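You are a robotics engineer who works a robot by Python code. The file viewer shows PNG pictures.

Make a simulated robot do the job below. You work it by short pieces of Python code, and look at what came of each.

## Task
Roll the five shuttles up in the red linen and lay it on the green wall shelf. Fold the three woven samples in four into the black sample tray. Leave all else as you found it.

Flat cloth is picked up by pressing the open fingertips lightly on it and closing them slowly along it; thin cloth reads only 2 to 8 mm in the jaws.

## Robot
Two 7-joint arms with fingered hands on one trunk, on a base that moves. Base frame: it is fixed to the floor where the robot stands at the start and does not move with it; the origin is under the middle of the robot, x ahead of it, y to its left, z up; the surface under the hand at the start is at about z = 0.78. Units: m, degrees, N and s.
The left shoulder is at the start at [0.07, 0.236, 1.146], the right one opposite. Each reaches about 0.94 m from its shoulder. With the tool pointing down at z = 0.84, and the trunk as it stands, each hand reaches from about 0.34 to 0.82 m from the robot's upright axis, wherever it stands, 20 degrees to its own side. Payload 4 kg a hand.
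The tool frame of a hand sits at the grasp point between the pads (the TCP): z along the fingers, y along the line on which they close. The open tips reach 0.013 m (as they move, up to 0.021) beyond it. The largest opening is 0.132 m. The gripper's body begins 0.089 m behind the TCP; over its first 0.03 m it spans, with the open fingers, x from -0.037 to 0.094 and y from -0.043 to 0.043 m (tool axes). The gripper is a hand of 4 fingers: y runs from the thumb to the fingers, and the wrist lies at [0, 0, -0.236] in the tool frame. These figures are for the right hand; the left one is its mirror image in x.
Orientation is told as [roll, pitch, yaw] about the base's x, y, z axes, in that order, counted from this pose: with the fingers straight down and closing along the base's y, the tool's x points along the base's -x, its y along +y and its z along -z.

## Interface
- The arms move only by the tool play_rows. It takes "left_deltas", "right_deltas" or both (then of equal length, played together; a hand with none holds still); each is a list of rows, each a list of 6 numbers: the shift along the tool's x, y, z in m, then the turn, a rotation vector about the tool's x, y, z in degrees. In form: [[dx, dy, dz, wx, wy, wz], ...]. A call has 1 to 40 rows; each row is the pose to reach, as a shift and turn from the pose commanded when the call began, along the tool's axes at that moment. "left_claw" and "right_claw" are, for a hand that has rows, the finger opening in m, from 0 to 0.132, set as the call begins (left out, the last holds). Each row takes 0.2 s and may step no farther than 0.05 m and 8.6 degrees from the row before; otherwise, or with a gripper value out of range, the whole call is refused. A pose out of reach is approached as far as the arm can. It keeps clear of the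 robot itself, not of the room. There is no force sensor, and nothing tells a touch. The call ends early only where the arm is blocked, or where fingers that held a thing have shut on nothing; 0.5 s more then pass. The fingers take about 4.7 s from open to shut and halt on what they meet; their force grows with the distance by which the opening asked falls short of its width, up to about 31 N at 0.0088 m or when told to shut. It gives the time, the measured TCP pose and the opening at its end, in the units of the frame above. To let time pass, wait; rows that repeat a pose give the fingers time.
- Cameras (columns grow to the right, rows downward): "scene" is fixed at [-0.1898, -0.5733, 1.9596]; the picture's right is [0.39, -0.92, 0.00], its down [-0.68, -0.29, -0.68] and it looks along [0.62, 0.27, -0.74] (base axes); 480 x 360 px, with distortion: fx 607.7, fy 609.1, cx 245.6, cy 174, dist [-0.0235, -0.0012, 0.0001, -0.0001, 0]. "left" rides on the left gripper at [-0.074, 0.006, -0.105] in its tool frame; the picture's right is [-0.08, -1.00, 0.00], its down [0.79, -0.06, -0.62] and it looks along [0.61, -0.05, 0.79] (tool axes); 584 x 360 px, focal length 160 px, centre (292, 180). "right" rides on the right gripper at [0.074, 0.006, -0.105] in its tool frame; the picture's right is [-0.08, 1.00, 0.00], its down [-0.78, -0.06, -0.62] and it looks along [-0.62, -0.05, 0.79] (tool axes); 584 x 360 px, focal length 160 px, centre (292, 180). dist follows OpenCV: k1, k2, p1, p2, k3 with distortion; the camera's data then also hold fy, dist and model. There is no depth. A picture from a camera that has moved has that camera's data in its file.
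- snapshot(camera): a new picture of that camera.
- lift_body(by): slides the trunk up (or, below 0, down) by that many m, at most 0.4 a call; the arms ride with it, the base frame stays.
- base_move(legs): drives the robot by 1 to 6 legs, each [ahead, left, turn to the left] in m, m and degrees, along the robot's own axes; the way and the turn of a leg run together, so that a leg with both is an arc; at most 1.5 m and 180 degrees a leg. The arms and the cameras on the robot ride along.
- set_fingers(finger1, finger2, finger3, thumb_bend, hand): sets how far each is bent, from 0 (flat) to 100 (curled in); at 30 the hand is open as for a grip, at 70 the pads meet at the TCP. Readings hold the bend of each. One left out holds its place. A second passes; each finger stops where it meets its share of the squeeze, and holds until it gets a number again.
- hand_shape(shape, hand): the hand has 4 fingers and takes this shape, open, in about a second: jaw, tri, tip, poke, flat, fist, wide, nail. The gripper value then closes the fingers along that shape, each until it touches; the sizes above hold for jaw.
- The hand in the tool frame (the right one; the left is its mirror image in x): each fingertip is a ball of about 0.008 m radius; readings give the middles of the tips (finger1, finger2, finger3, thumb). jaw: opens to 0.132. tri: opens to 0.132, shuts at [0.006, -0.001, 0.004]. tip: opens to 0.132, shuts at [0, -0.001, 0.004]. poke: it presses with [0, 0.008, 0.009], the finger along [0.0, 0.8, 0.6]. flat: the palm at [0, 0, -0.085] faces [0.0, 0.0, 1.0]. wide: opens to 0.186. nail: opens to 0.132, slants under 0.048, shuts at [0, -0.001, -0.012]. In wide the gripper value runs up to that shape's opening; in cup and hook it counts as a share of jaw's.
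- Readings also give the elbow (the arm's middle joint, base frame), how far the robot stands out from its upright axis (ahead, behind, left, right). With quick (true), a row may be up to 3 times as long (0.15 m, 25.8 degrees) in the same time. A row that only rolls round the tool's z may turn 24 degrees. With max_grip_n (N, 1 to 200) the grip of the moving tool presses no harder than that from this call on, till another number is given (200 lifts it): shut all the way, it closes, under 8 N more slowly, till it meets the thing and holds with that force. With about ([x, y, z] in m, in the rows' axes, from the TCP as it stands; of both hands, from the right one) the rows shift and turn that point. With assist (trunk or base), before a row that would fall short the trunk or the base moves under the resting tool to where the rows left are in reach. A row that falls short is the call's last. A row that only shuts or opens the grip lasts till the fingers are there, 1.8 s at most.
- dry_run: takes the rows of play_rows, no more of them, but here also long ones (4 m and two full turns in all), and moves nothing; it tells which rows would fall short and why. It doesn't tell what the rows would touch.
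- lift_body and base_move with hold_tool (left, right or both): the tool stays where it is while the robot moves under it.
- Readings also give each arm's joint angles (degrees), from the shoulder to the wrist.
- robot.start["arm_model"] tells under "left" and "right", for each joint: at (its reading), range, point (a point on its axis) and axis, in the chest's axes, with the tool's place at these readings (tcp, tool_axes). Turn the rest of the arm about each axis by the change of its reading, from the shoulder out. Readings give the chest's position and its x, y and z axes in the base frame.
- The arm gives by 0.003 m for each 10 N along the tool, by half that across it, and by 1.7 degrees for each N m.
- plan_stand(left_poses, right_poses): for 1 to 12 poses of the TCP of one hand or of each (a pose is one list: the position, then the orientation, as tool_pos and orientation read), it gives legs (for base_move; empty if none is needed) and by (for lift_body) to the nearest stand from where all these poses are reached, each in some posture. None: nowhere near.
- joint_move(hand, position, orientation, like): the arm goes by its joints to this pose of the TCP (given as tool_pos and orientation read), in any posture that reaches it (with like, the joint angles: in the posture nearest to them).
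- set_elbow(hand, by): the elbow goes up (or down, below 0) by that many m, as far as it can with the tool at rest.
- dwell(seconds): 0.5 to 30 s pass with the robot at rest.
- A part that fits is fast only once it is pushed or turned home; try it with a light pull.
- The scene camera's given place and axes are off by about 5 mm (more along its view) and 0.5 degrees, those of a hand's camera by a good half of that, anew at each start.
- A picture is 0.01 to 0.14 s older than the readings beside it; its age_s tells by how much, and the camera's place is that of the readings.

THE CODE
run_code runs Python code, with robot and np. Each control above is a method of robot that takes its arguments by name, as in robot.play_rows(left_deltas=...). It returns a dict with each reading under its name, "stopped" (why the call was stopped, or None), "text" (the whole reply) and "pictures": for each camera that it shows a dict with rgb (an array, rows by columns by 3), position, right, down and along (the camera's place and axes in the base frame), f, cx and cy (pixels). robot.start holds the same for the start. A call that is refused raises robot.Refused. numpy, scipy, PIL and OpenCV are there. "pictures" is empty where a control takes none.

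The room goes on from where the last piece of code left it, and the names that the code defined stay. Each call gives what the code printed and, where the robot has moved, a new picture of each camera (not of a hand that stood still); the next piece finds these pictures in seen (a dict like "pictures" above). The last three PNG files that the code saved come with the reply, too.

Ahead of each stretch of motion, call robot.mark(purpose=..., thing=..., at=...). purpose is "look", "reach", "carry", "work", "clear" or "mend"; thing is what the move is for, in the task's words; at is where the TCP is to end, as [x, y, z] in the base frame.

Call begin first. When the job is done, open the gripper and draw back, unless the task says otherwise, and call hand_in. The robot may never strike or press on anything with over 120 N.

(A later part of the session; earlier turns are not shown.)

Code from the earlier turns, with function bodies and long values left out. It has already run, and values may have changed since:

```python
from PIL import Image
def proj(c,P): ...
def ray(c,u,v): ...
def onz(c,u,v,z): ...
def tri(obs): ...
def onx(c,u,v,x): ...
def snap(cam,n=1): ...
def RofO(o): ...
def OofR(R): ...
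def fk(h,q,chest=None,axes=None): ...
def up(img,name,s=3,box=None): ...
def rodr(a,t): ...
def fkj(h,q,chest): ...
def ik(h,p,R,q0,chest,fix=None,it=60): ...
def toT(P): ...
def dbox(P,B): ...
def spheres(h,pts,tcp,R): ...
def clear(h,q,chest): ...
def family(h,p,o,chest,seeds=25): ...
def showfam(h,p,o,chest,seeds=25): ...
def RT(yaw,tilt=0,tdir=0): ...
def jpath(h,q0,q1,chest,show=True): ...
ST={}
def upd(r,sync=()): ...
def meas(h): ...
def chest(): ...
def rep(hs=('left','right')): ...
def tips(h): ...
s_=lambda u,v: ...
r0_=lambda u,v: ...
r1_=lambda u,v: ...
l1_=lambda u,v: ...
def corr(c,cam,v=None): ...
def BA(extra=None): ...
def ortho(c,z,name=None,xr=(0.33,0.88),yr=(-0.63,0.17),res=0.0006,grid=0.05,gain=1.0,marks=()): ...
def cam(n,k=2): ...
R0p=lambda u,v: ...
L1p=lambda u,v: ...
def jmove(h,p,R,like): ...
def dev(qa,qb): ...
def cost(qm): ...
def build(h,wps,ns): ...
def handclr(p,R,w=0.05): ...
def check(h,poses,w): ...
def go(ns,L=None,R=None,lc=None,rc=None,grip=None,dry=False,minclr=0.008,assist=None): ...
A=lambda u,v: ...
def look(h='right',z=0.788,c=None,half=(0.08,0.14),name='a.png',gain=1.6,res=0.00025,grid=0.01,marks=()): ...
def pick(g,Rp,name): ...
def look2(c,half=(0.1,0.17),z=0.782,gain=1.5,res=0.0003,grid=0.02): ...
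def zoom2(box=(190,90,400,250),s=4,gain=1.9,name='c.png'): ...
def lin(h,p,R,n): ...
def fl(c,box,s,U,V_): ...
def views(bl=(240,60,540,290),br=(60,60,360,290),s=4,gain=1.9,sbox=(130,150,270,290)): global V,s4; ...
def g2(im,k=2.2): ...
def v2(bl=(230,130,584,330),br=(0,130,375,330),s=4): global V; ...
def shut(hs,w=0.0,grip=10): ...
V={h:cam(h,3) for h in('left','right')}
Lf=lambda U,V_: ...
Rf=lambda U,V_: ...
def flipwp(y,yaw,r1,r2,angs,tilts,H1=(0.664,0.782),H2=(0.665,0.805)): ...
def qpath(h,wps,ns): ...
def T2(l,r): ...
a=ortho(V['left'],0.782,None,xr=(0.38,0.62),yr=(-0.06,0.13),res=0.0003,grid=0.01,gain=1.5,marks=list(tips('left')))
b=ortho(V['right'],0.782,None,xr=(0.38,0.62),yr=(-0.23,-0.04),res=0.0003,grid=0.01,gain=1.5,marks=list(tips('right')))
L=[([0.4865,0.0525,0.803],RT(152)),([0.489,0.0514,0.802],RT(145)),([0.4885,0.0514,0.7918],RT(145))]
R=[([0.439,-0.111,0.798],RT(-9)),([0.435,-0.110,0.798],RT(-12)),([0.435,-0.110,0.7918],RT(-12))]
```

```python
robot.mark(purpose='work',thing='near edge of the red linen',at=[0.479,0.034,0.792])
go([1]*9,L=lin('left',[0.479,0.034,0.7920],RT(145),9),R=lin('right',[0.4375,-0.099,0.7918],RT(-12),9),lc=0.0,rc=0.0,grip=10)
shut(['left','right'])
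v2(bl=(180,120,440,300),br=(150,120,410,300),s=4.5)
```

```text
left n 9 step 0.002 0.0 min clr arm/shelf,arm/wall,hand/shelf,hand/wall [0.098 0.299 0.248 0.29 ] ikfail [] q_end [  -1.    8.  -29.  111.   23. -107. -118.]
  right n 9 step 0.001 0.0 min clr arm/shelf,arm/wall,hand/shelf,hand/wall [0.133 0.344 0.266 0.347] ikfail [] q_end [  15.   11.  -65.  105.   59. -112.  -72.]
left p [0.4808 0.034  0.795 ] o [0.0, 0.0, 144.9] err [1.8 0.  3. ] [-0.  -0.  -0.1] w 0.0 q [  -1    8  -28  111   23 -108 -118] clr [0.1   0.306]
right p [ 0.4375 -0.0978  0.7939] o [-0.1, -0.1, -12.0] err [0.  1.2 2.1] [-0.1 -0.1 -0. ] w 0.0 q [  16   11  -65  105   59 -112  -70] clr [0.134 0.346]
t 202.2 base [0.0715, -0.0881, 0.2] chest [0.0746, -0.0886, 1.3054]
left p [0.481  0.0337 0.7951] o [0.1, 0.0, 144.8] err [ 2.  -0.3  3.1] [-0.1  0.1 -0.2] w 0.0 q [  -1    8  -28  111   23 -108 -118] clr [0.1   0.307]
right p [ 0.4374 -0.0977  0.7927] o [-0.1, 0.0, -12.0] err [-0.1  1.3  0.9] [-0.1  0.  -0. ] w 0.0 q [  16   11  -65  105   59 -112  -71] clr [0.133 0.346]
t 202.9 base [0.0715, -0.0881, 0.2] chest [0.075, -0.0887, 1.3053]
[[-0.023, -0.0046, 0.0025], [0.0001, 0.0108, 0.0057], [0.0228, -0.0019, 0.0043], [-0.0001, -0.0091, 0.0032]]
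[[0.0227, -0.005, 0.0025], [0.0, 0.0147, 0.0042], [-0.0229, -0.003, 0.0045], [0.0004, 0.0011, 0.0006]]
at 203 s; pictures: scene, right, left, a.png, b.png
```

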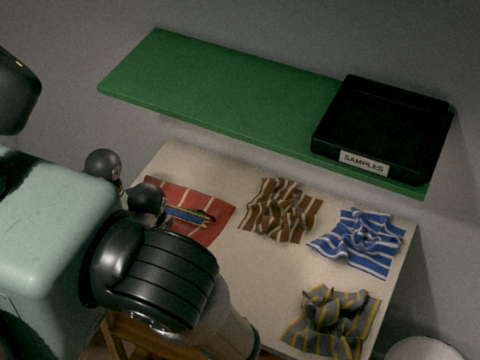

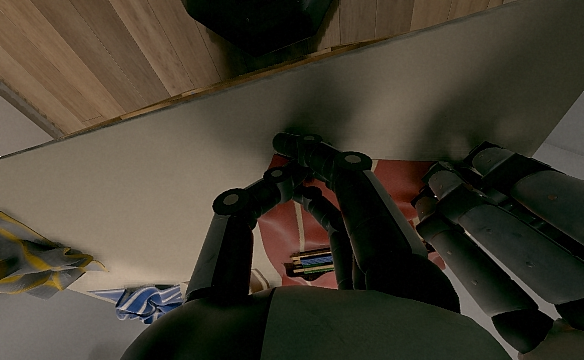

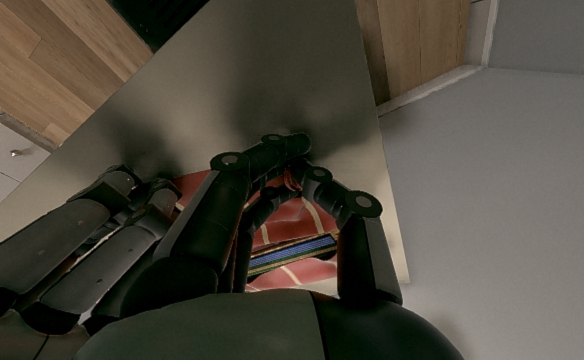

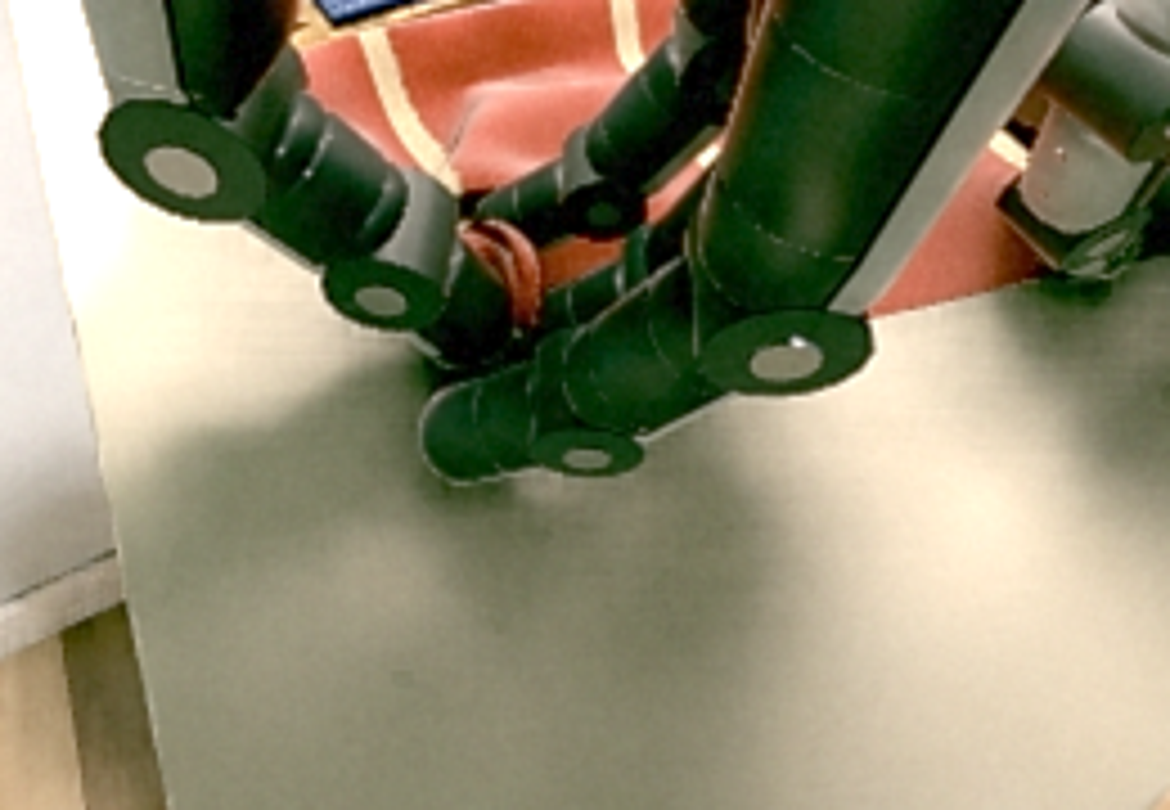

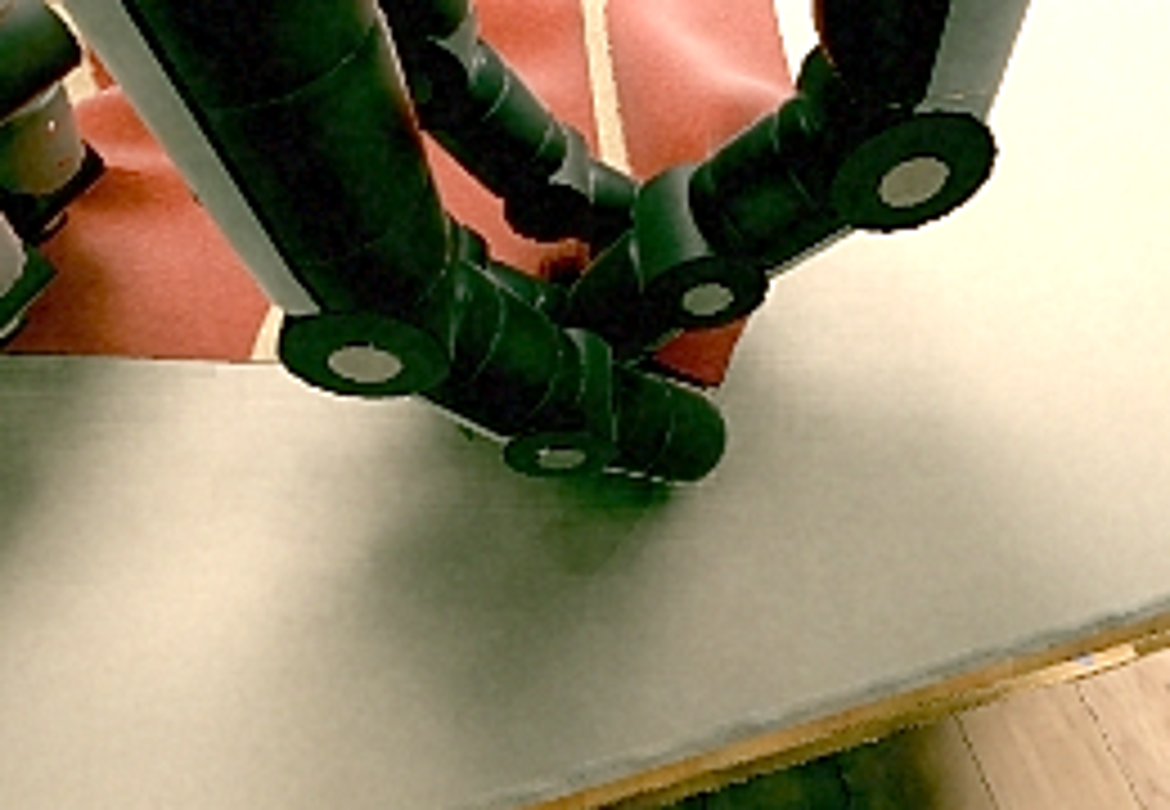

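```python
robot.mark(purpose='work',thing='red linen, near flap over the shuttles',at=[0.472,0.034,0.822])
go([4],L=[([0.474,0.034,0.822],RT(160,6))],R=[([0.445,-0.106,0.820],RT(-8,7))])
print(ST['left_fingertips'],ST['right_fingertips'])
v2(bl=(100,60,500,330),br=(90,60,490,330),s=3.6)
```

```text
left n 4 step 0.010 5.6 min clr arm/shelf,arm/wall,hand/shelf,hand/wall [0.104 0.31  0.223 0.3  ] ikfail [] q_end [  -1.   14.  -35.  119.   27. -107. -100.]
  right n 4 step 0.010 2.8 min clr arm/shelf,arm/wall,hand/shelf,hand/wall [0.134 0.345 0.239 0.343] ikfail [] q_end [  19.   16.  -70.  113.   57. -110.  -67.]
left p [0.4745 0.0351 0.8218] o [-2.0, 5.7, 159.8] err [ 0.5  1.1 -0.2] [-0.1 -0.  -0.1] w 0.0 q [  -1   15  -35  119   29 -106 -101] clr [0.114 0.322]
right p [ 0.4443 -0.1057  0.8195] o [0.7, -7.0, -8.0] err [-0.7  0.3 -0.5] [-0.3 -0.   0. ] w 0.0 q [  19   16  -71  113   56 -110  -66] clr [0.142 0.349]
t 204.8 base [0.0715, -0.0881, 0.2] chest [0.0754, -0.0887, 1.3053]
[[-0.023, -0.0061, 0.0026], [0.0001, 0.0108, 0.0057], [0.0233, -0.0036, 0.0029], [0.0006, -0.0078, 0.003]] [[0.0234, -0.0064, 0.0033], [0.0005, 0.0158, 0.0048], [-0.023, -0.0053, 0.0029], [0.0004, 0.0011, 0.0006]]
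at 205 s; pictures: scene, right, left, a.png, b.png
```

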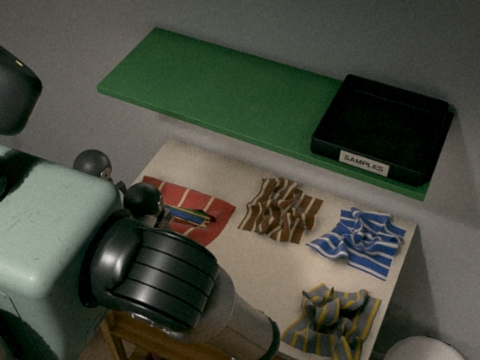

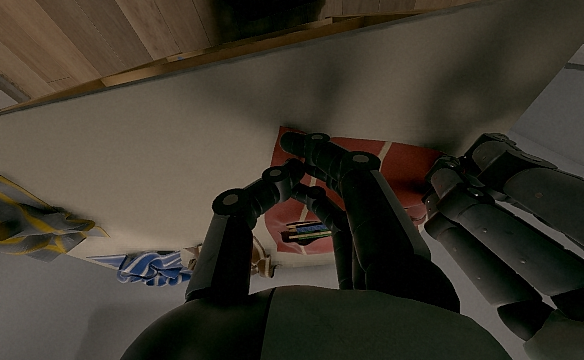

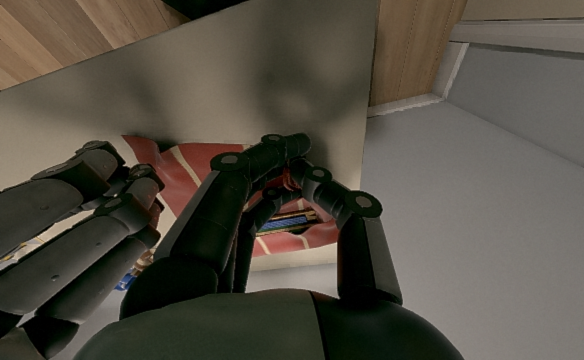

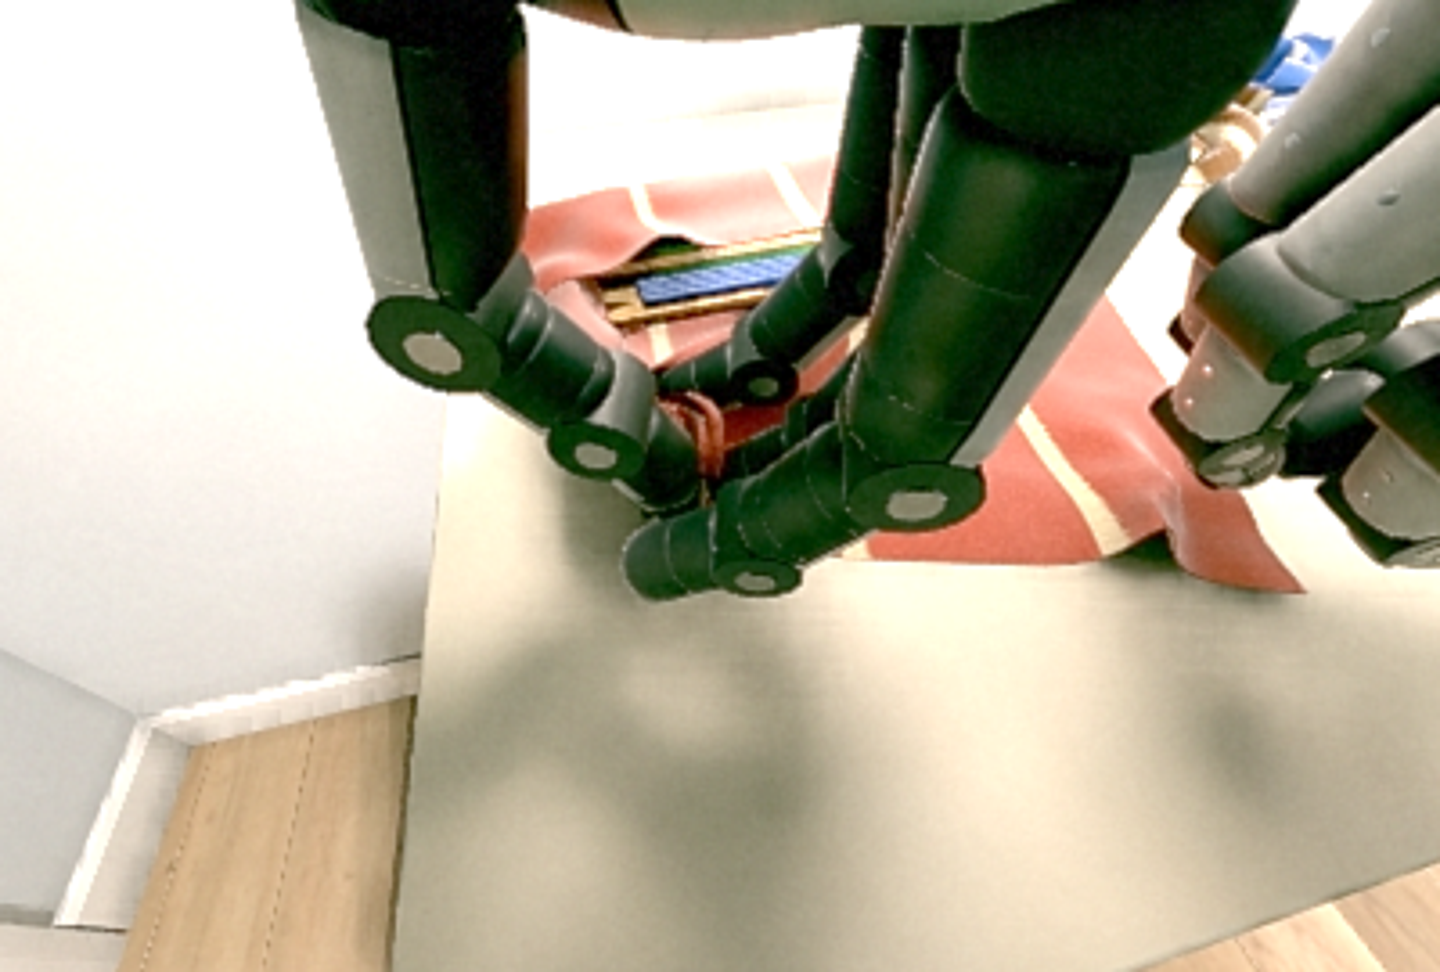

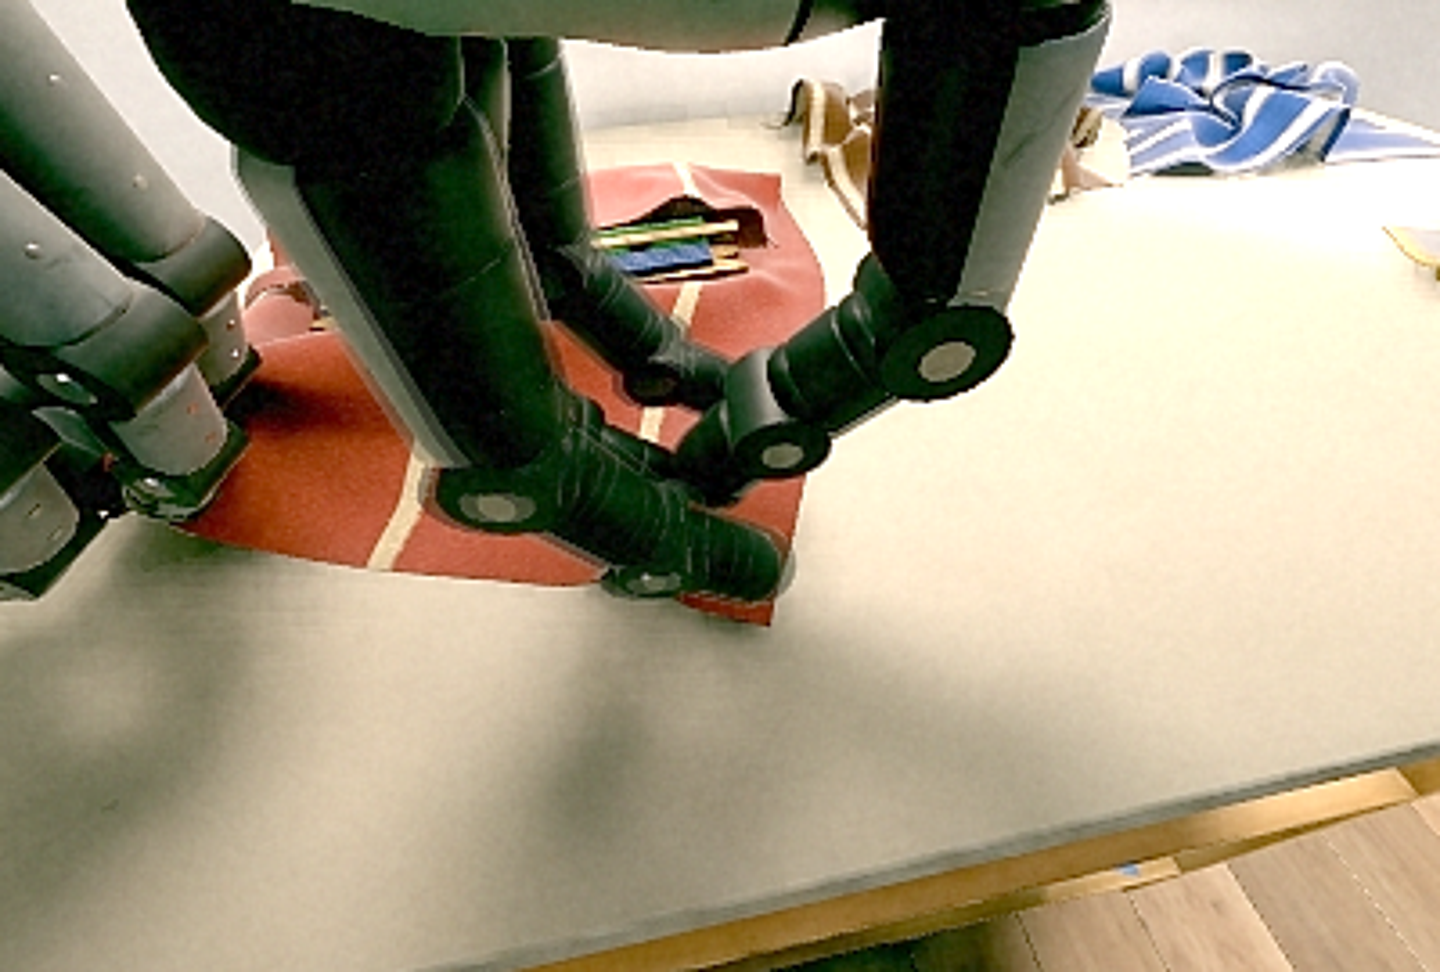

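```python
BL=(100,60,500,330); BR=(90,60,490,330); s=3.6
def Z(h,box,s,u,v,z=0.782): 
    c,a,b=fl(V[h],box,s,u,v); return onz(c,a,b,z).round(4)
print('corner',Z('left',BL,s,1305,592),Z('right',BR,s,770,625),tri([fl(V['left'],BL,s,1305,592),fl(V['right'],BR,s,770,625)]))
print('stripe3',Z('left',BL,s,1115,553),'stripe2',Z('left',BL,s,855,558),Z('right',BR,s,378,570))
print('fin foot in/out',Z('left',BL,s,1090,562),Z('left',BL,s,1185,572))
for z in (0.79,0.795,0.80): print('apex',z,Z('left',BL,s,1165,528,z))
```

```text
corner [ 0.4232 -0.1064  0.782 ] [ 0.423  -0.1119  0.782 ] (array([ 0.42461388, -0.11244876,  0.77733978]), [0.0005286671281342344, 0.0005286671281342616])
stripe3 [ 0.4456 -0.0706  0.782 ] stripe2 [ 0.4638 -0.0046  0.782 ] [ 0.4622 -0.0132  0.782 ]
fin foot in/out [ 0.4452 -0.0625  0.782 ] [ 0.4359 -0.0832  0.782 ]
apex 0.79 [ 0.4451 -0.0807  0.79  ]
apex 0.795 [ 0.4431 -0.0753  0.795 ]
apex 0.8 [ 0.4412 -0.0699  0.8   ]
at 205 s; pictures: none, as the robot has not moved
```

```python
robot.mark(purpose='mend',thing='near right corner of the red linen',at=[0.442,-0.081,0.792])
Rl=RT(162,28,-108)
L=[([0.474,0.032,0.819],RT(161,21,-104)),([0.474,0.030,0.816],Rl),None]
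R=[([0.443,-0.090,0.817],RT(-19,4)),([0.442,-0.081,0.806],RT(-23,1)),([0.442,-0.081,0.7915],RT(-23))]
if go([4,2,2],L=L,R=R,rc=0.036,dry=True):
    go([4,2,2],L=L,R=R,rc=0.036)
    v2(bl=(100,60,500,330),br=(150,120,410,300),s=3.6)
```

```text
left n 8 step 0.002 7.7 min clr arm/shelf,arm/wall,hand/shelf,hand/wall [0.088 0.29  0.223 0.301] ikfail [3, 4, 5, 6, 7] q_end [  -3.  -22.   11.  109.    8. -114. -125.]
  right n 8 step 0.009 3.8 min clr arm/shelf,arm/wall,hand/shelf,hand/wall [0.126 0.34  0.238 0.336] ikfail [] q_end [  17.    9.  -66.  102.   61. -112.  -61.]
DRY: left hand would fall short: row 5, 6, 7, 8 (row 5: the arm would meet the robot's body; short by 0.002 m and 5.0 degrees; another posture of the arm reaches the last pose; with assist the robot looks for a place from which the rows are in reach)
left fingertips at the last pose, as now bent (base frame): [[0.454, 0.041, 0.81], [0.471, 0.019, 0.815], [0.497, 0.025, 0.811], [0.476, 0.035, 0.809]]
right fingertips at the last pose, as now bent (base frame): [[0.422, -0.07, 0.786], [0.448, -0.066, 0.786], [0.464, -0.088, 0.786], [0.441, -0.082, 0.789]]
at 205 s; pictures: scene
```

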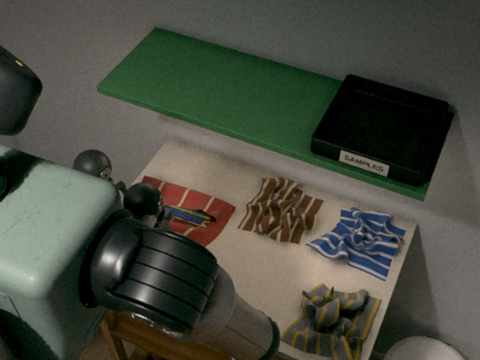

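```python
Rl=RT(168,29,-66)
L=[([0.474,0.032,0.821],RT(165,22,-58)),([0.474,0.030,0.819],Rl),None]
if go([4,2,2],L=L,R=R,rc=0.036,dry=True):
    go([4,2,2],L=L,R=R,rc=0.036)
    v2(bl=(100,60,500,330),br=(150,120,410,300),s=3.6)
```

```text
left n 8 step 0.002 6.7 min clr arm/shelf,arm/wall,hand/shelf,hand/wall [0.116 0.323 0.225 0.315] ikfail [] q_end [ -13.  -22.    3.  121.   40. -101. -150.]
  right n 8 step 0.009 3.8 min clr arm/shelf,arm/wall,hand/shelf,hand/wall [0.126 0.34  0.238 0.336] ikfail [] q_end [  17.    9.  -66.  102.   61. -112.  -61.]
  left n 8 step 0.002 6.7 min clr arm/shelf,arm/wall,hand/shelf,hand/wall [0.116 0.323 0.225 0.315] ikfail [] q_end [ -13.  -22.    3.  121.   40. -101. -150.]
  right n 8 step 0.009 3.8 min clr arm/shelf,arm/wall,hand/shelf,hand/wall [0.126 0.34  0.238 0.336] ikfail [] q_end [  17.    9.  -66.  102.   61. -112.  -61.]
left p [0.475  0.0306 0.8187] o [24.0, 16.4, 171.5] err [ 1.   0.6 -0.3] [ 0.2  0.1 -0. ] w 0.0 q [  -9   -8  -10  118   72 -106 -164] clr [0.151 0.331]
right p [ 0.4422 -0.0797  0.7932] o [-0.2, -0.2, -22.9] err [0.2 1.3 1.7] [-0.3 -0.1  0.1] w 0.0365 q [  16    8  -65  102   57 -112  -58] clr [0.13  0.341]
t 208.2 base [0.0715, -0.0881, 0.2] chest [0.075, -0.0888, 1.3056]
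at 208 s; pictures: scene, right, left, a.png, b.png
```

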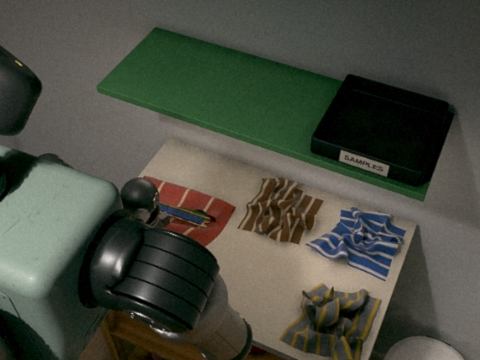

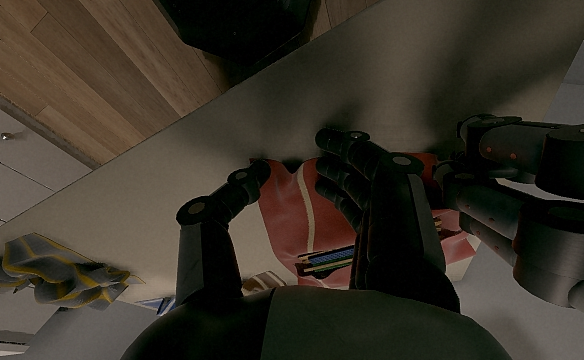

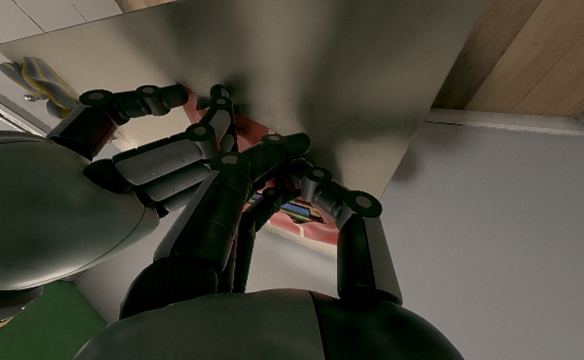

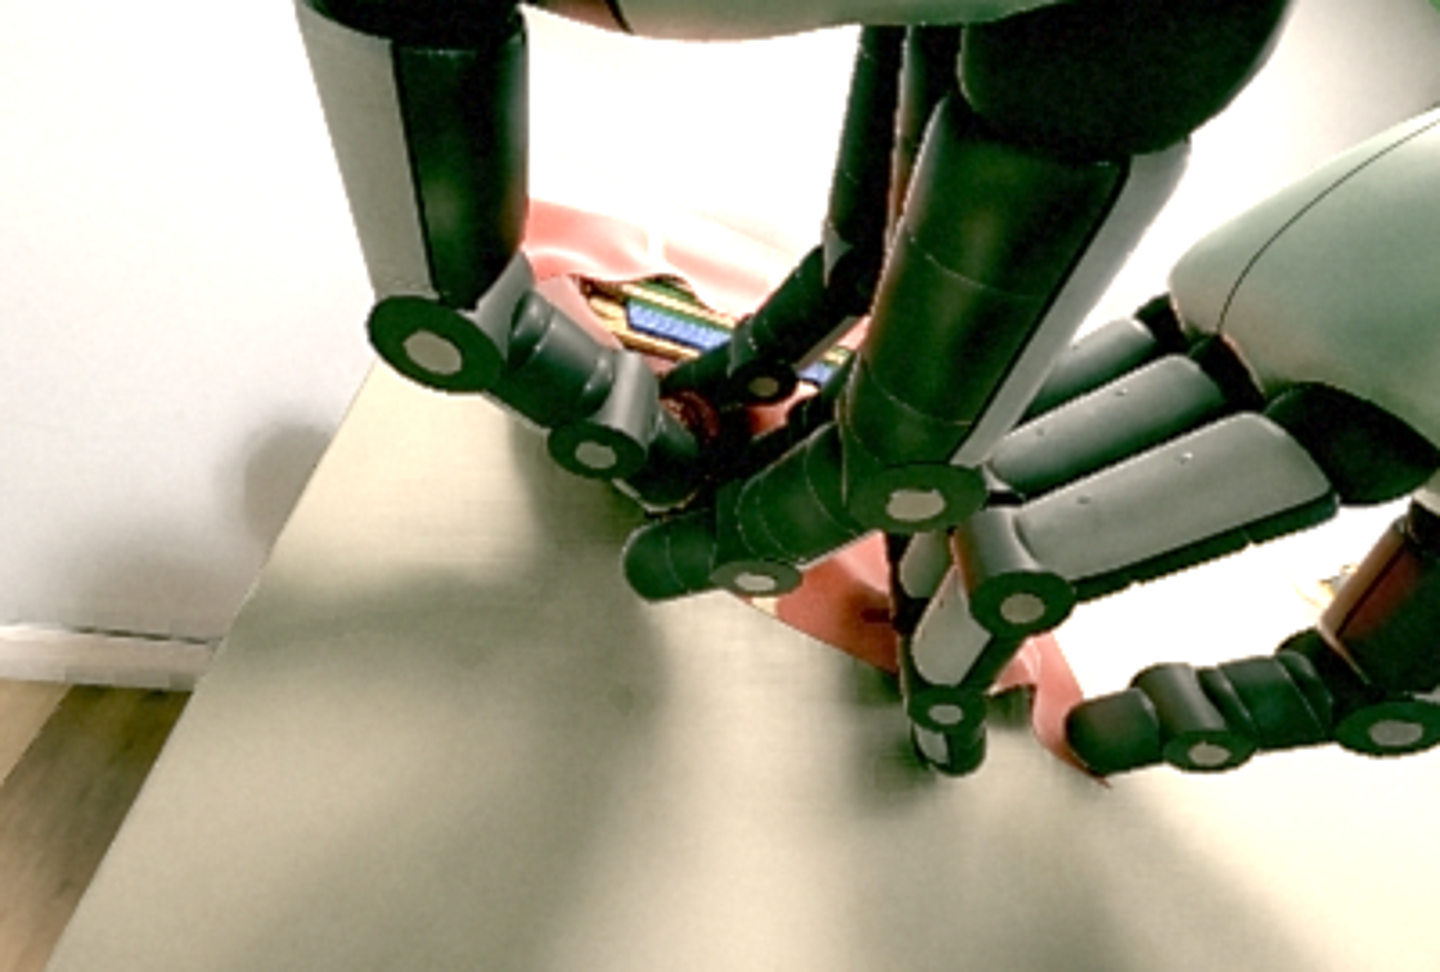

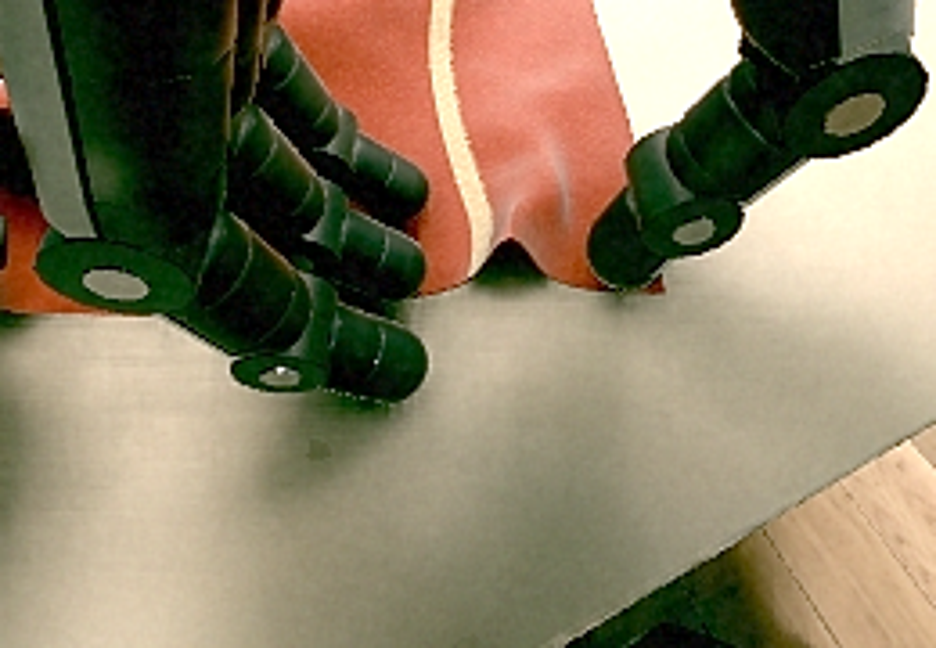

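```python
robot.mark(purpose='work',thing='near edge of the red linen',at=[0.442,-0.081,0.792])
go([1]*6,L=lin('left',[0.472,0.016,0.815],Rl,6),R=lin('right',[0.4425,-0.0805,0.7917],RT(-23),6),rc=0.0,grip=10)
shut(['right'])
v2(bl=(100,60,500,330),br=(150,120,410,300),s=3.6)
```

```text
left n 6 step 0.002 0.0 min clr arm/shelf,arm/wall,hand/shelf,hand/wall [0.153 0.332 0.23  0.317] ikfail [] q_end [  -9.  -10.  -11.  117.   72. -104. -164.]
  right n 6 step 0.000 0.0 min clr arm/shelf,arm/wall,hand/shelf,hand/wall [0.13  0.34  0.262 0.335] ikfail [] q_end [  16.    8.  -64.  102.   57. -111.  -60.]
left p [0.4727 0.0165 0.8148] o [24.0, 16.4, 171.5] err [ 0.7  0.5 -0.2] [ 0.2  0.1 -0. ] w 0.0 q [  -8   -8  -13  117   77 -105 -166] clr [0.153 0.333]
right p [ 0.4429 -0.0789  0.7933] o [-0.1, -0.2, -23.0] err [0.4 1.6 1.6] [-0.2 -0.1 -0. ] w 0.0034 q [  16    8  -65  102   57 -112  -58] clr [0.129 0.34 ]
t 209.9 base [0.0715, -0.0881, 0.2] chest [0.075, -0.0887, 1.3057]
right p [ 0.4428 -0.0793  0.7941] o [-0.2, -0.2, -22.9] err [0.3 1.2 2.4] [-0.3 -0.1  0.1] w 0.0 q [  16    8  -65  102   57 -112  -58] clr [0.129 0.341]
t 210.7 base [0.0715, -0.0881, 0.2] chest [0.0748, -0.0889, 1.3057]
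[[0.0234, -0.0009, 0.0048], [-0.0001, 0.006, 0.0059], [-0.0229, -0.0005, 0.0048], [-0.0002, -0.011, 0.0041]]
at 211 s; pictures: scene, right, left, a.png, b.png
```

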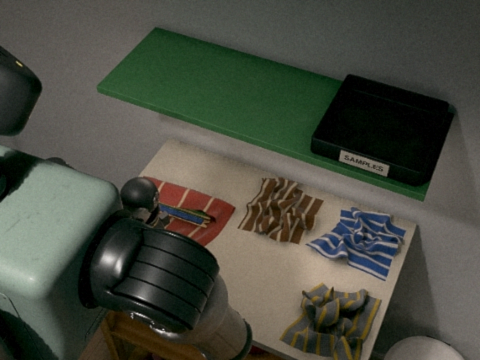

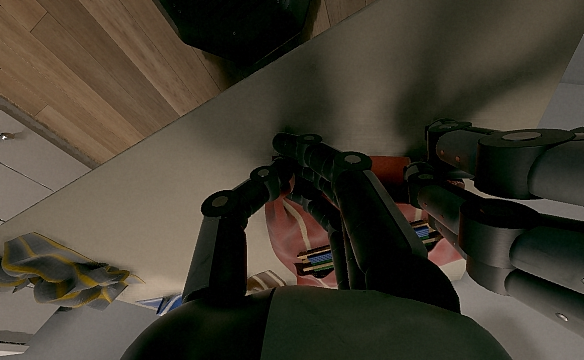

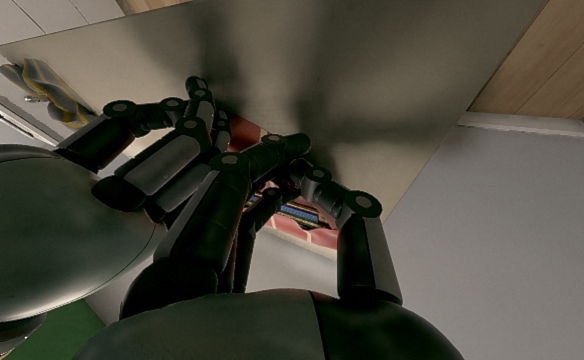

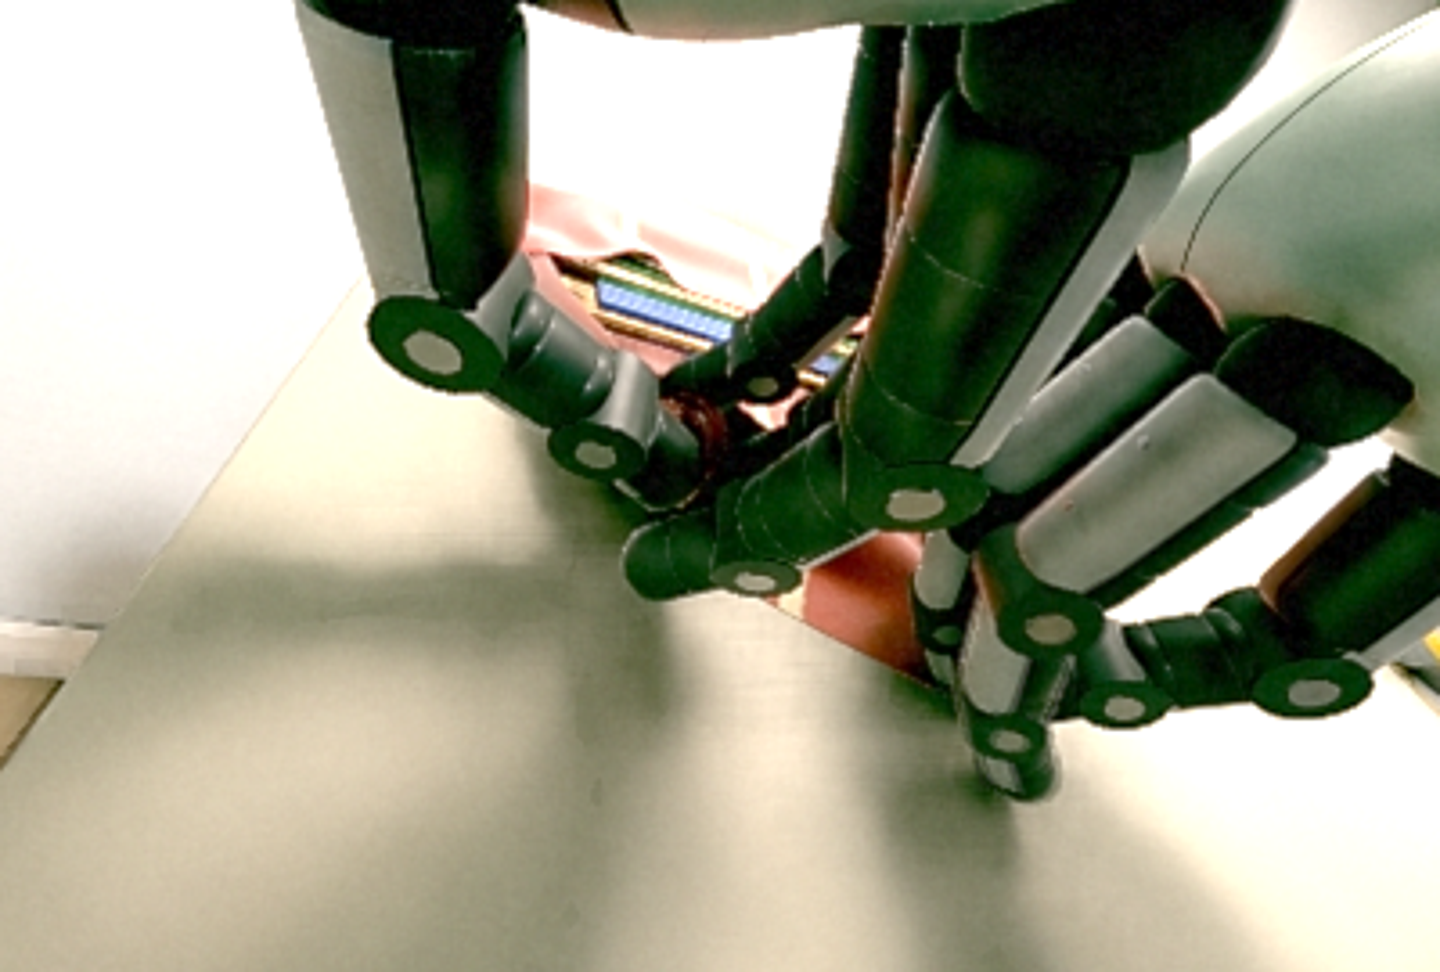

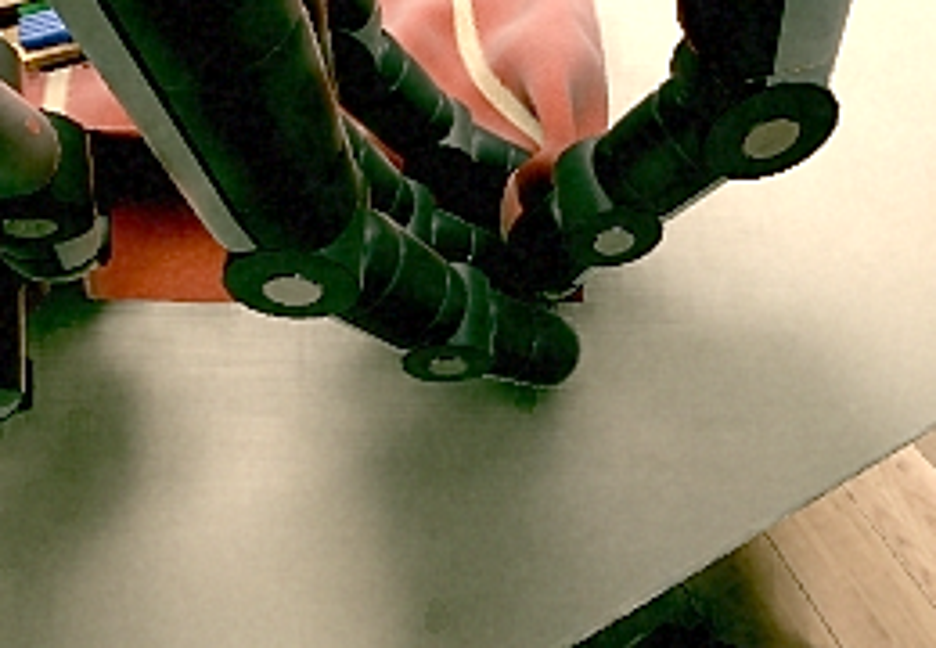

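```python
L=[([0.466,0.009,0.832],RT(177,28,-62)),([0.503,0.004,0.872],RT(180,31,-62)),([0.575,0.003,0.882],RT(180,35,-68)),([0.64,0.003,0.866],RT(180,35,-85))]
R=[([0.456,-0.096,0.828],RT(-8,17,50)),([0.50,-0.103,0.872],RT(0,30,58)),([0.575,-0.104,0.882],RT(0,35,68)),([0.64,-0.104,0.866],RT(0,35,85))]
ns=[4,3,3,4]
go(ns,L=L,R=R,dry=True)
qpath('left',L,ns); qpath('right',R,ns)
```

```text
left n 14 step 0.027 3.4 min clr arm/shelf,arm/wall,hand/shelf,hand/wall [0.019 0.151 0.137 0.154] ikfail [] q_end [  24.  -14.    5.   84.   56. -114. -142.]
  right n 14 step 0.028 7.5 min clr arm/shelf,arm/wall,hand/shelf,hand/wall [0.012 0.144 0.137 0.15 ] ikfail [] q_end [  23.  -22.    2.   83.   54. -107. -136.]
DRY: left hand would fall short: row 11, 12, 13, 14 (row 11: the arm would meet the robot's body; short by 0.009 m and 1.0 degrees; another posture of the arm reaches the last pose; with assist the robot looks for a place from which the rows are in reach)
right hand would fall short: row 9, 10, 11, 12, 13, 14 (row 9: the arm would meet the robot's body; short by 0.007 m and 1.0 degrees; another posture of the arm reaches the last pose; with assist the robot looks for a place from which the rows are in reach)
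left fingertips at the last pose, as now bent (base frame): [[0.618, 0.006, 0.859], [0.641, -0.008, 0.866], [0.664, 0.005, 0.862], [0.641, 0.008, 0.859]]
right fingertips at the last pose, as now bent (base frame): [[0.617, -0.106, 0.859], [0.64, -0.094, 0.865], [0.663, -0.105, 0.862], [0.64, -0.109, 0.857]]
[  -9.   -7.  -14.  117.   77. -104. -164.] elbow [0.12 0.1  0.96] wrist [0.42 0.12 1.02] [0.154 0.334] True
[  -9.   -6.  -16.  119.   77. -104. -159.] elbow [0.12 0.1  0.96] wrist [0.42 0.11 1.03] [0.155 0.336] True
[  -9.   -4.  -18.  120.   78. -104. -154.] elbow [0.12 0.11 0.96] wrist [0.42 0.11 1.03] [0.155 0.339] True
[  -9.   -3.  -20.  121.   77. -104. -149.] elbow [0.12 0.12 0.96] wrist [0.41 0.11 1.04] [0.154 0.34 ] True
[  -8.   -1.  -21.  122.   77. -105. -145.] elbow [0.12 0.13 0.96] wrist [0.42 0.11 1.05] [0.146 0.335] True
[  -5.    0.  -22.  123.   76. -107. -141.] elbow [0.14 0.14 0.96] wrist [0.43 0.11 1.07] [0.13  0.322] True
[  -2.    0.  -21.  121.   75. -110. -140.] elbow [0.16 0.14 0.96] wrist [0.45 0.11 1.07] [0.112 0.305] True
[   1.   -2.  -18.  117.   75. -112. -142.] elbow [0.18 0.13 0.96] wrist [0.47 0.12 1.08] [0.09  0.283] True
[   6.   -4.  -14.  112.   74. -114. -145.] elbow [0.21 0.11 0.96] wrist [0.5  0.12 1.08] [0.065 0.256] True
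[   9.   -9.   -8.  107.   70. -114. -146.] elbow [0.23 0.09 0.97] wrist [0.52 0.13 1.08] [0.045 0.231] True
[  13.  -11.   -4.  102.   66. -114. -146.] elbow [0.25 0.08 0.98] wrist [0.55 0.13 1.07] [0.028 0.207] True
[  18.  -14.    1.   95.   59. -114. -143.] elbow [0.27 0.07 0.99] wrist [0.59 0.14 1.07] [0.021 0.181] True
[  22.  -14.    4.   87.   57. -114. -142.] elbow [0.3  0.07 1.  ] wrist [0.62 0.14 1.06] [0.019 0.16 ] True
[  24.  -14.    5.   84.   56. -114. -142.] elbow [0.31 0.06 1.01] wrist [0.63 0.14 1.06] [0.019 0.151] True
[  15.    9.  -64.  104.   57. -110.  -61.] elbow [ 0.25 -0.35  0.97] wrist [ 0.44 -0.09  1.03] [0.131 0.341] True
[  12.   11.  -62.  109.   58. -106.  -67.] elbow [ 0.23 -0.36  0.97] wrist [ 0.43 -0.11  1.04] [0.136 0.342] True
[   7.   11.  -57.  114.   59. -102.  -76.] elbow [ 0.2  -0.37  0.96] wrist [ 0.42 -0.13  1.05] [0.141 0.343] True
[  2.   9. -51. 117.  59. -98. -88.] elbow [ 0.17 -0.36  0.96] wrist [ 0.41 -0.15  1.05] [0.143 0.342] True
[  -3.    5.  -43.  120.   59.  -96. -100.] elbow [ 0.15 -0.33  0.96] wrist [ 0.41 -0.17  1.06] [0.137 0.335] True
[  -6.   -2.  -35.  121.   59.  -96. -113.] elbow [ 0.13 -0.29  0.96] wrist [ 0.42 -0.19  1.07] [0.125 0.321] True
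[  -6.   -8.  -27.  121.   58.  -97. -122.] elbow [ 0.13 -0.26  0.96] wrist [ 0.44 -0.2   1.08] [0.109 0.304] True
[  -4.  -14.  -21.  117.   58.  -99. -129.] elbow [ 0.15 -0.23  0.97] wrist [ 0.46 -0.21  1.08] [0.086 0.28 ] True
[   1.  -18.  -14.  112.   57. -101. -133.] elbow [ 0.18 -0.21  0.98] wrist [ 0.49 -0.22  1.08] [0.057 0.251] True
[   6.  -20.  -10.  107.   57. -103. -135.] elbow [ 0.21 -0.2   0.98] wrist [ 0.52 -0.23  1.08] [0.031 0.224] True
[  11.  -21.   -7.  101.   56. -105. -135.] elbow [ 0.24 -0.2   0.99] wrist [ 0.56 -0.23  1.07] [0.013 0.199] True
[  17.  -21.   -3.   93.   55. -106. -135.] elbow [ 0.27 -0.2   1.  ] wrist [ 0.59 -0.24  1.07] [0.012 0.173] True
[  21.  -22.    1.   86.   54. -107. -136.] elbow [ 0.29 -0.2   1.02] wrist [ 0.62 -0.24  1.06] [0.014 0.152] True
[  23.  -22.    2.   83.   54. -107. -136.] elbow [ 0.3  -0.19  1.02] wrist [ 0.63 -0.24  1.06] [0.013 0.144] True
at 212 s; pictures: scene
```

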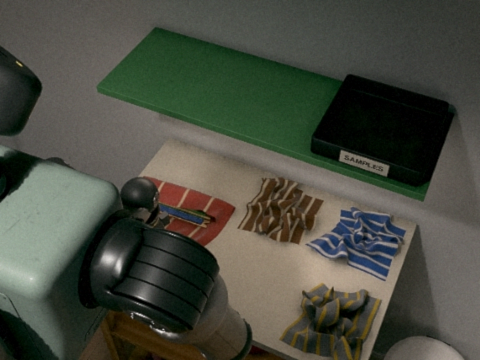

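```python
def RL(yaw,fwd,lean):
    # fwd: tips forward; lean: tips toward +y (deg)
    t=np.hypot(fwd,lean); return RT(yaw,t,np.degrees(np.arctan2(lean,fwd)))
L=[([0.466,0.009,0.832],RL(177,13,-20)),([0.503,0.004,0.868],RL(180,19,-16)),([0.575,0.003,0.875],RL(180,25,-14)),([0.645,0.003,0.846],RL(180,14,-14))]
R=[([0.456,-0.096,0.828],RL(-8,11,8)),([0.50,-0.103,0.868],RL(0,19,12)),([0.575,-0.104,0.875],RL(0,25,13)),([0.645,-0.104,0.846],RL(0,14,13))]
ns=[4,3,3,5]
go(ns,L=L,R=R,dry=True)
```

```text
left n 15 step 0.027 3.5 min clr arm/shelf,arm/wall,hand/shelf,hand/wall [0.011 0.163 0.147 0.147] ikfail [] q_end [  18.   -8.  -18.   91.   66.  -98. -136.]
  right n 15 step 0.028 6.7 min clr arm/shelf,arm/wall,hand/shelf,hand/wall [0.009 0.157 0.147 0.143] ikfail [] q_end [  17.  -12.  -23.   90.   46.  -92. -111.]
DRY: right hand would fall short: row 13, 14, 15 (row 13: the arm would meet the robot's body; short by 0.013 m and 2.0 degrees; another posture of the arm reaches the last pose; with assist the robot looks for a place from which the rows are in reach)
left fingertips at the last pose, as now bent (base frame): [[0.624, 0.008, 0.836], [0.647, -0.008, 0.842], [0.669, 0.007, 0.847], [0.646, 0.01, 0.841]]
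right fingertips at the last pose, as now bent (base frame): [[0.624, -0.108, 0.836], [0.646, -0.095, 0.842], [0.668, -0.107, 0.848], [0.646, -0.112, 0.84]]
at 212 s; pictures: scene
```

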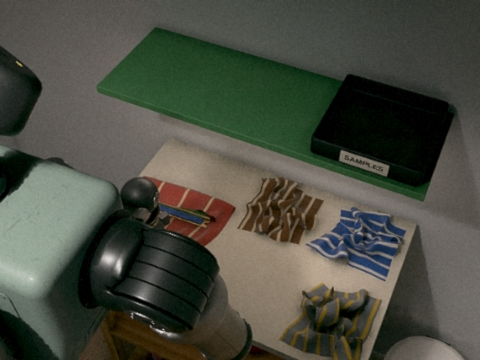

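```python
L=[([0.466,0.009,0.832],RL(177,14,-24)),([0.503,0.003,0.866],RL(180,19,-23)),([0.575,0.001,0.871],RL(180,25,-22)),([0.645,0.0,0.843],RL(180,14,-22))]
R=[([0.456,-0.096,0.828],RL(-8,11,2)),([0.50,-0.104,0.866],RL(0,21,3)),([0.575,-0.106,0.871],RL(0,28,3)),([0.645,-0.107,0.842],RL(0,17,2))]
go(ns,L=L,R=R,dry=True)
```

```text
left n 15 step 0.027 3.2 min clr arm/shelf,arm/wall,hand/shelf,hand/wall [0.024 0.163 0.15  0.147] ikfail [] q_end [  19.  -15.   -7.   88.   75.  -98. -154.]
  right n 15 step 0.028 6.2 min clr arm/shelf,arm/wall,hand/shelf,hand/wall [0.013 0.162 0.158 0.143] ikfail [] q_end [ 21.  -3. -39.  89.  42. -93. -92.]
DRY: left hand would fall short: row 9, 10, 11, 12, 13, 14, 15 (row 9: the arm would meet the robot's body; short by 0.018 m and 2.0 degrees; another posture of the arm reaches the last pose; with assist the robot looks for a place from which the rows are in reach)
left fingertips at the last pose, as now bent (base frame): [[0.624, 0.004, 0.832], [0.647, -0.011, 0.841], [0.669, 0.004, 0.844], [0.647, 0.007, 0.837]]
right fingertips at the last pose, as now bent (base frame): [[0.624, -0.112, 0.832], [0.647, -0.099, 0.836], [0.668, -0.11, 0.846], [0.646, -0.116, 0.838]]
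at 212 s; pictures: scene
```

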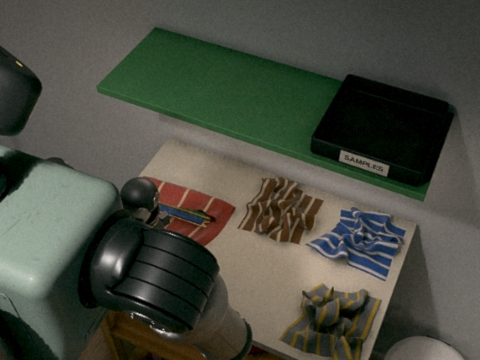

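```python
L=[([0.466,0.009,0.832],RL(177,13,-20)),([0.503,0.004,0.866],RL(180,19,-16)),([0.575,0.002,0.871],RL(180,26,-14)),([0.645,0.001,0.843],RL(180,15,-14))]
R=[([0.456,-0.096,0.828],RL(-8,11,5)),([0.50,-0.104,0.866],RL(0,21,7)),([0.575,-0.106,0.871],RL(0,27,7)),([0.645,-0.107,0.842],RL(0,16,7))]
if go(ns,L=L,R=R,dry=True):
    robot.mark(purpose='work',thing='red linen, near flap over the shuttles',at=[0.645,0.001,0.843])
    go(ns,L=L,R=R)
    v2(bl=(60,60,520,360),br=(60,60,520,360),s=3.2)
    up(cam('scene',3)['rgb']*1.6,'c.png',7,(110,130,270,270))
```

```text
left n 15 step 0.027 3.5 min clr arm/shelf,arm/wall,hand/shelf,hand/wall [0.016 0.164 0.152 0.147] ikfail [] q_end [  17.   -9.  -17.   91.   67.  -95. -137.]
  right n 15 step 0.028 6.3 min clr arm/shelf,arm/wall,hand/shelf,hand/wall [0.013 0.161 0.155 0.143] ikfail [] q_end [  18.   -7.  -31.   90.   43.  -92. -101.]
DRY: left hand would fall short: row 13, 14 (row 13: the arm would meet the robot's body; short by 0.019 m and 3.0 degrees; another posture of the arm reaches the last pose; with assist the robot looks for a place from which the rows are in reach)
left fingertips at the last pose, as now bent (base frame): [[0.624, 0.006, 0.833], [0.647, -0.01, 0.839], [0.669, 0.005, 0.845], [0.647, 0.008, 0.838]]
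right fingertips at the last pose, as now bent (base frame): [[0.624, -0.112, 0.832], [0.646, -0.099, 0.837], [0.668, -0.11, 0.845], [0.646, -0.116, 0.837]]
at 212 s; pictures: scene
```

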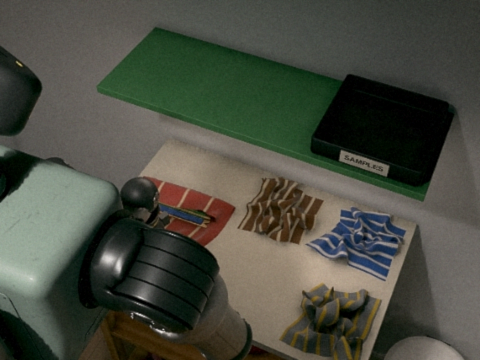

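```python
L=[([0.466,0.009,0.832],RL(177,13,-19)),([0.503,0.005,0.866],RL(180,19,-13)),([0.575,0.004,0.871],RL(180,26,-11)),([0.645,0.003,0.843],RL(180,15,-11))]
R=[([0.456,-0.096,0.828],RL(-8,11,5)),([0.50,-0.104,0.866],RL(0,21,7)),([0.575,-0.105,0.871],RL(0,27,7)),([0.645,-0.106,0.842],RL(0,16,7))]
if go(ns,L=L,R=R,dry=True):
    robot.mark(purpose='work',thing='red linen, near flap over the shuttles',at=[0.645,0.003,0.843])
    go(ns,L=L,R=R)
    v2(bl=(60,60,520,360),br=(60,60,520,360),s=3.2)
    up(cam('scene',3)['rgb']*1.6,'c.png',7,(110,130,270,270))
```

```text
left n 15 step 0.027 3.6 min clr arm/shelf,arm/wall,hand/shelf,hand/wall [0.014 0.164 0.153 0.147] ikfail [] q_end [  17.   -6.  -21.   92.   63.  -96. -130.]
  right n 15 step 0.028 6.3 min clr arm/shelf,arm/wall,hand/shelf,hand/wall [0.013 0.161 0.155 0.143] ikfail [] q_end [  18.   -7.  -31.   90.   43.  -92. -100.]
  left n 15 step 0.027 3.6 min clr arm/shelf,arm/wall,hand/shelf,hand/wall [0.014 0.164 0.153 0.147] ikfail [] q_end [  17.   -6.  -21.   92.   63.  -96. -130.]
  right n 15 step 0.028 6.3 min clr arm/shelf,arm/wall,hand/shelf,hand/wall [0.013 0.161 0.155 0.143] ikfail [] q_end [  18.   -7.  -31.   90.   43.  -92. -100.]
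left p [0.6457 0.0034 0.843 ] o [11.4, 14.8, -178.7] err [0.7 0.4 0. ] [-0.1  0.1 -0.2] w 0.0 q [  15   -7  -19   94   53  -95 -123] clr [0.011 0.164]
right p [ 0.6443 -0.105   0.8418] o [6.9, -16.0, -1.0] err [-0.7  1.  -0.2] [-0.3 -0.  -0.1] w 0.0 q [ 17  -6 -32  91  38 -92 -95] clr [0.01  0.163]
t 215.0 base [0.0715, -0.0881, 0.2] chest [0.0764, -0.0889, 1.3054]
at 215 s; pictures: scene, right, left, a.png, b.png, c.png
```

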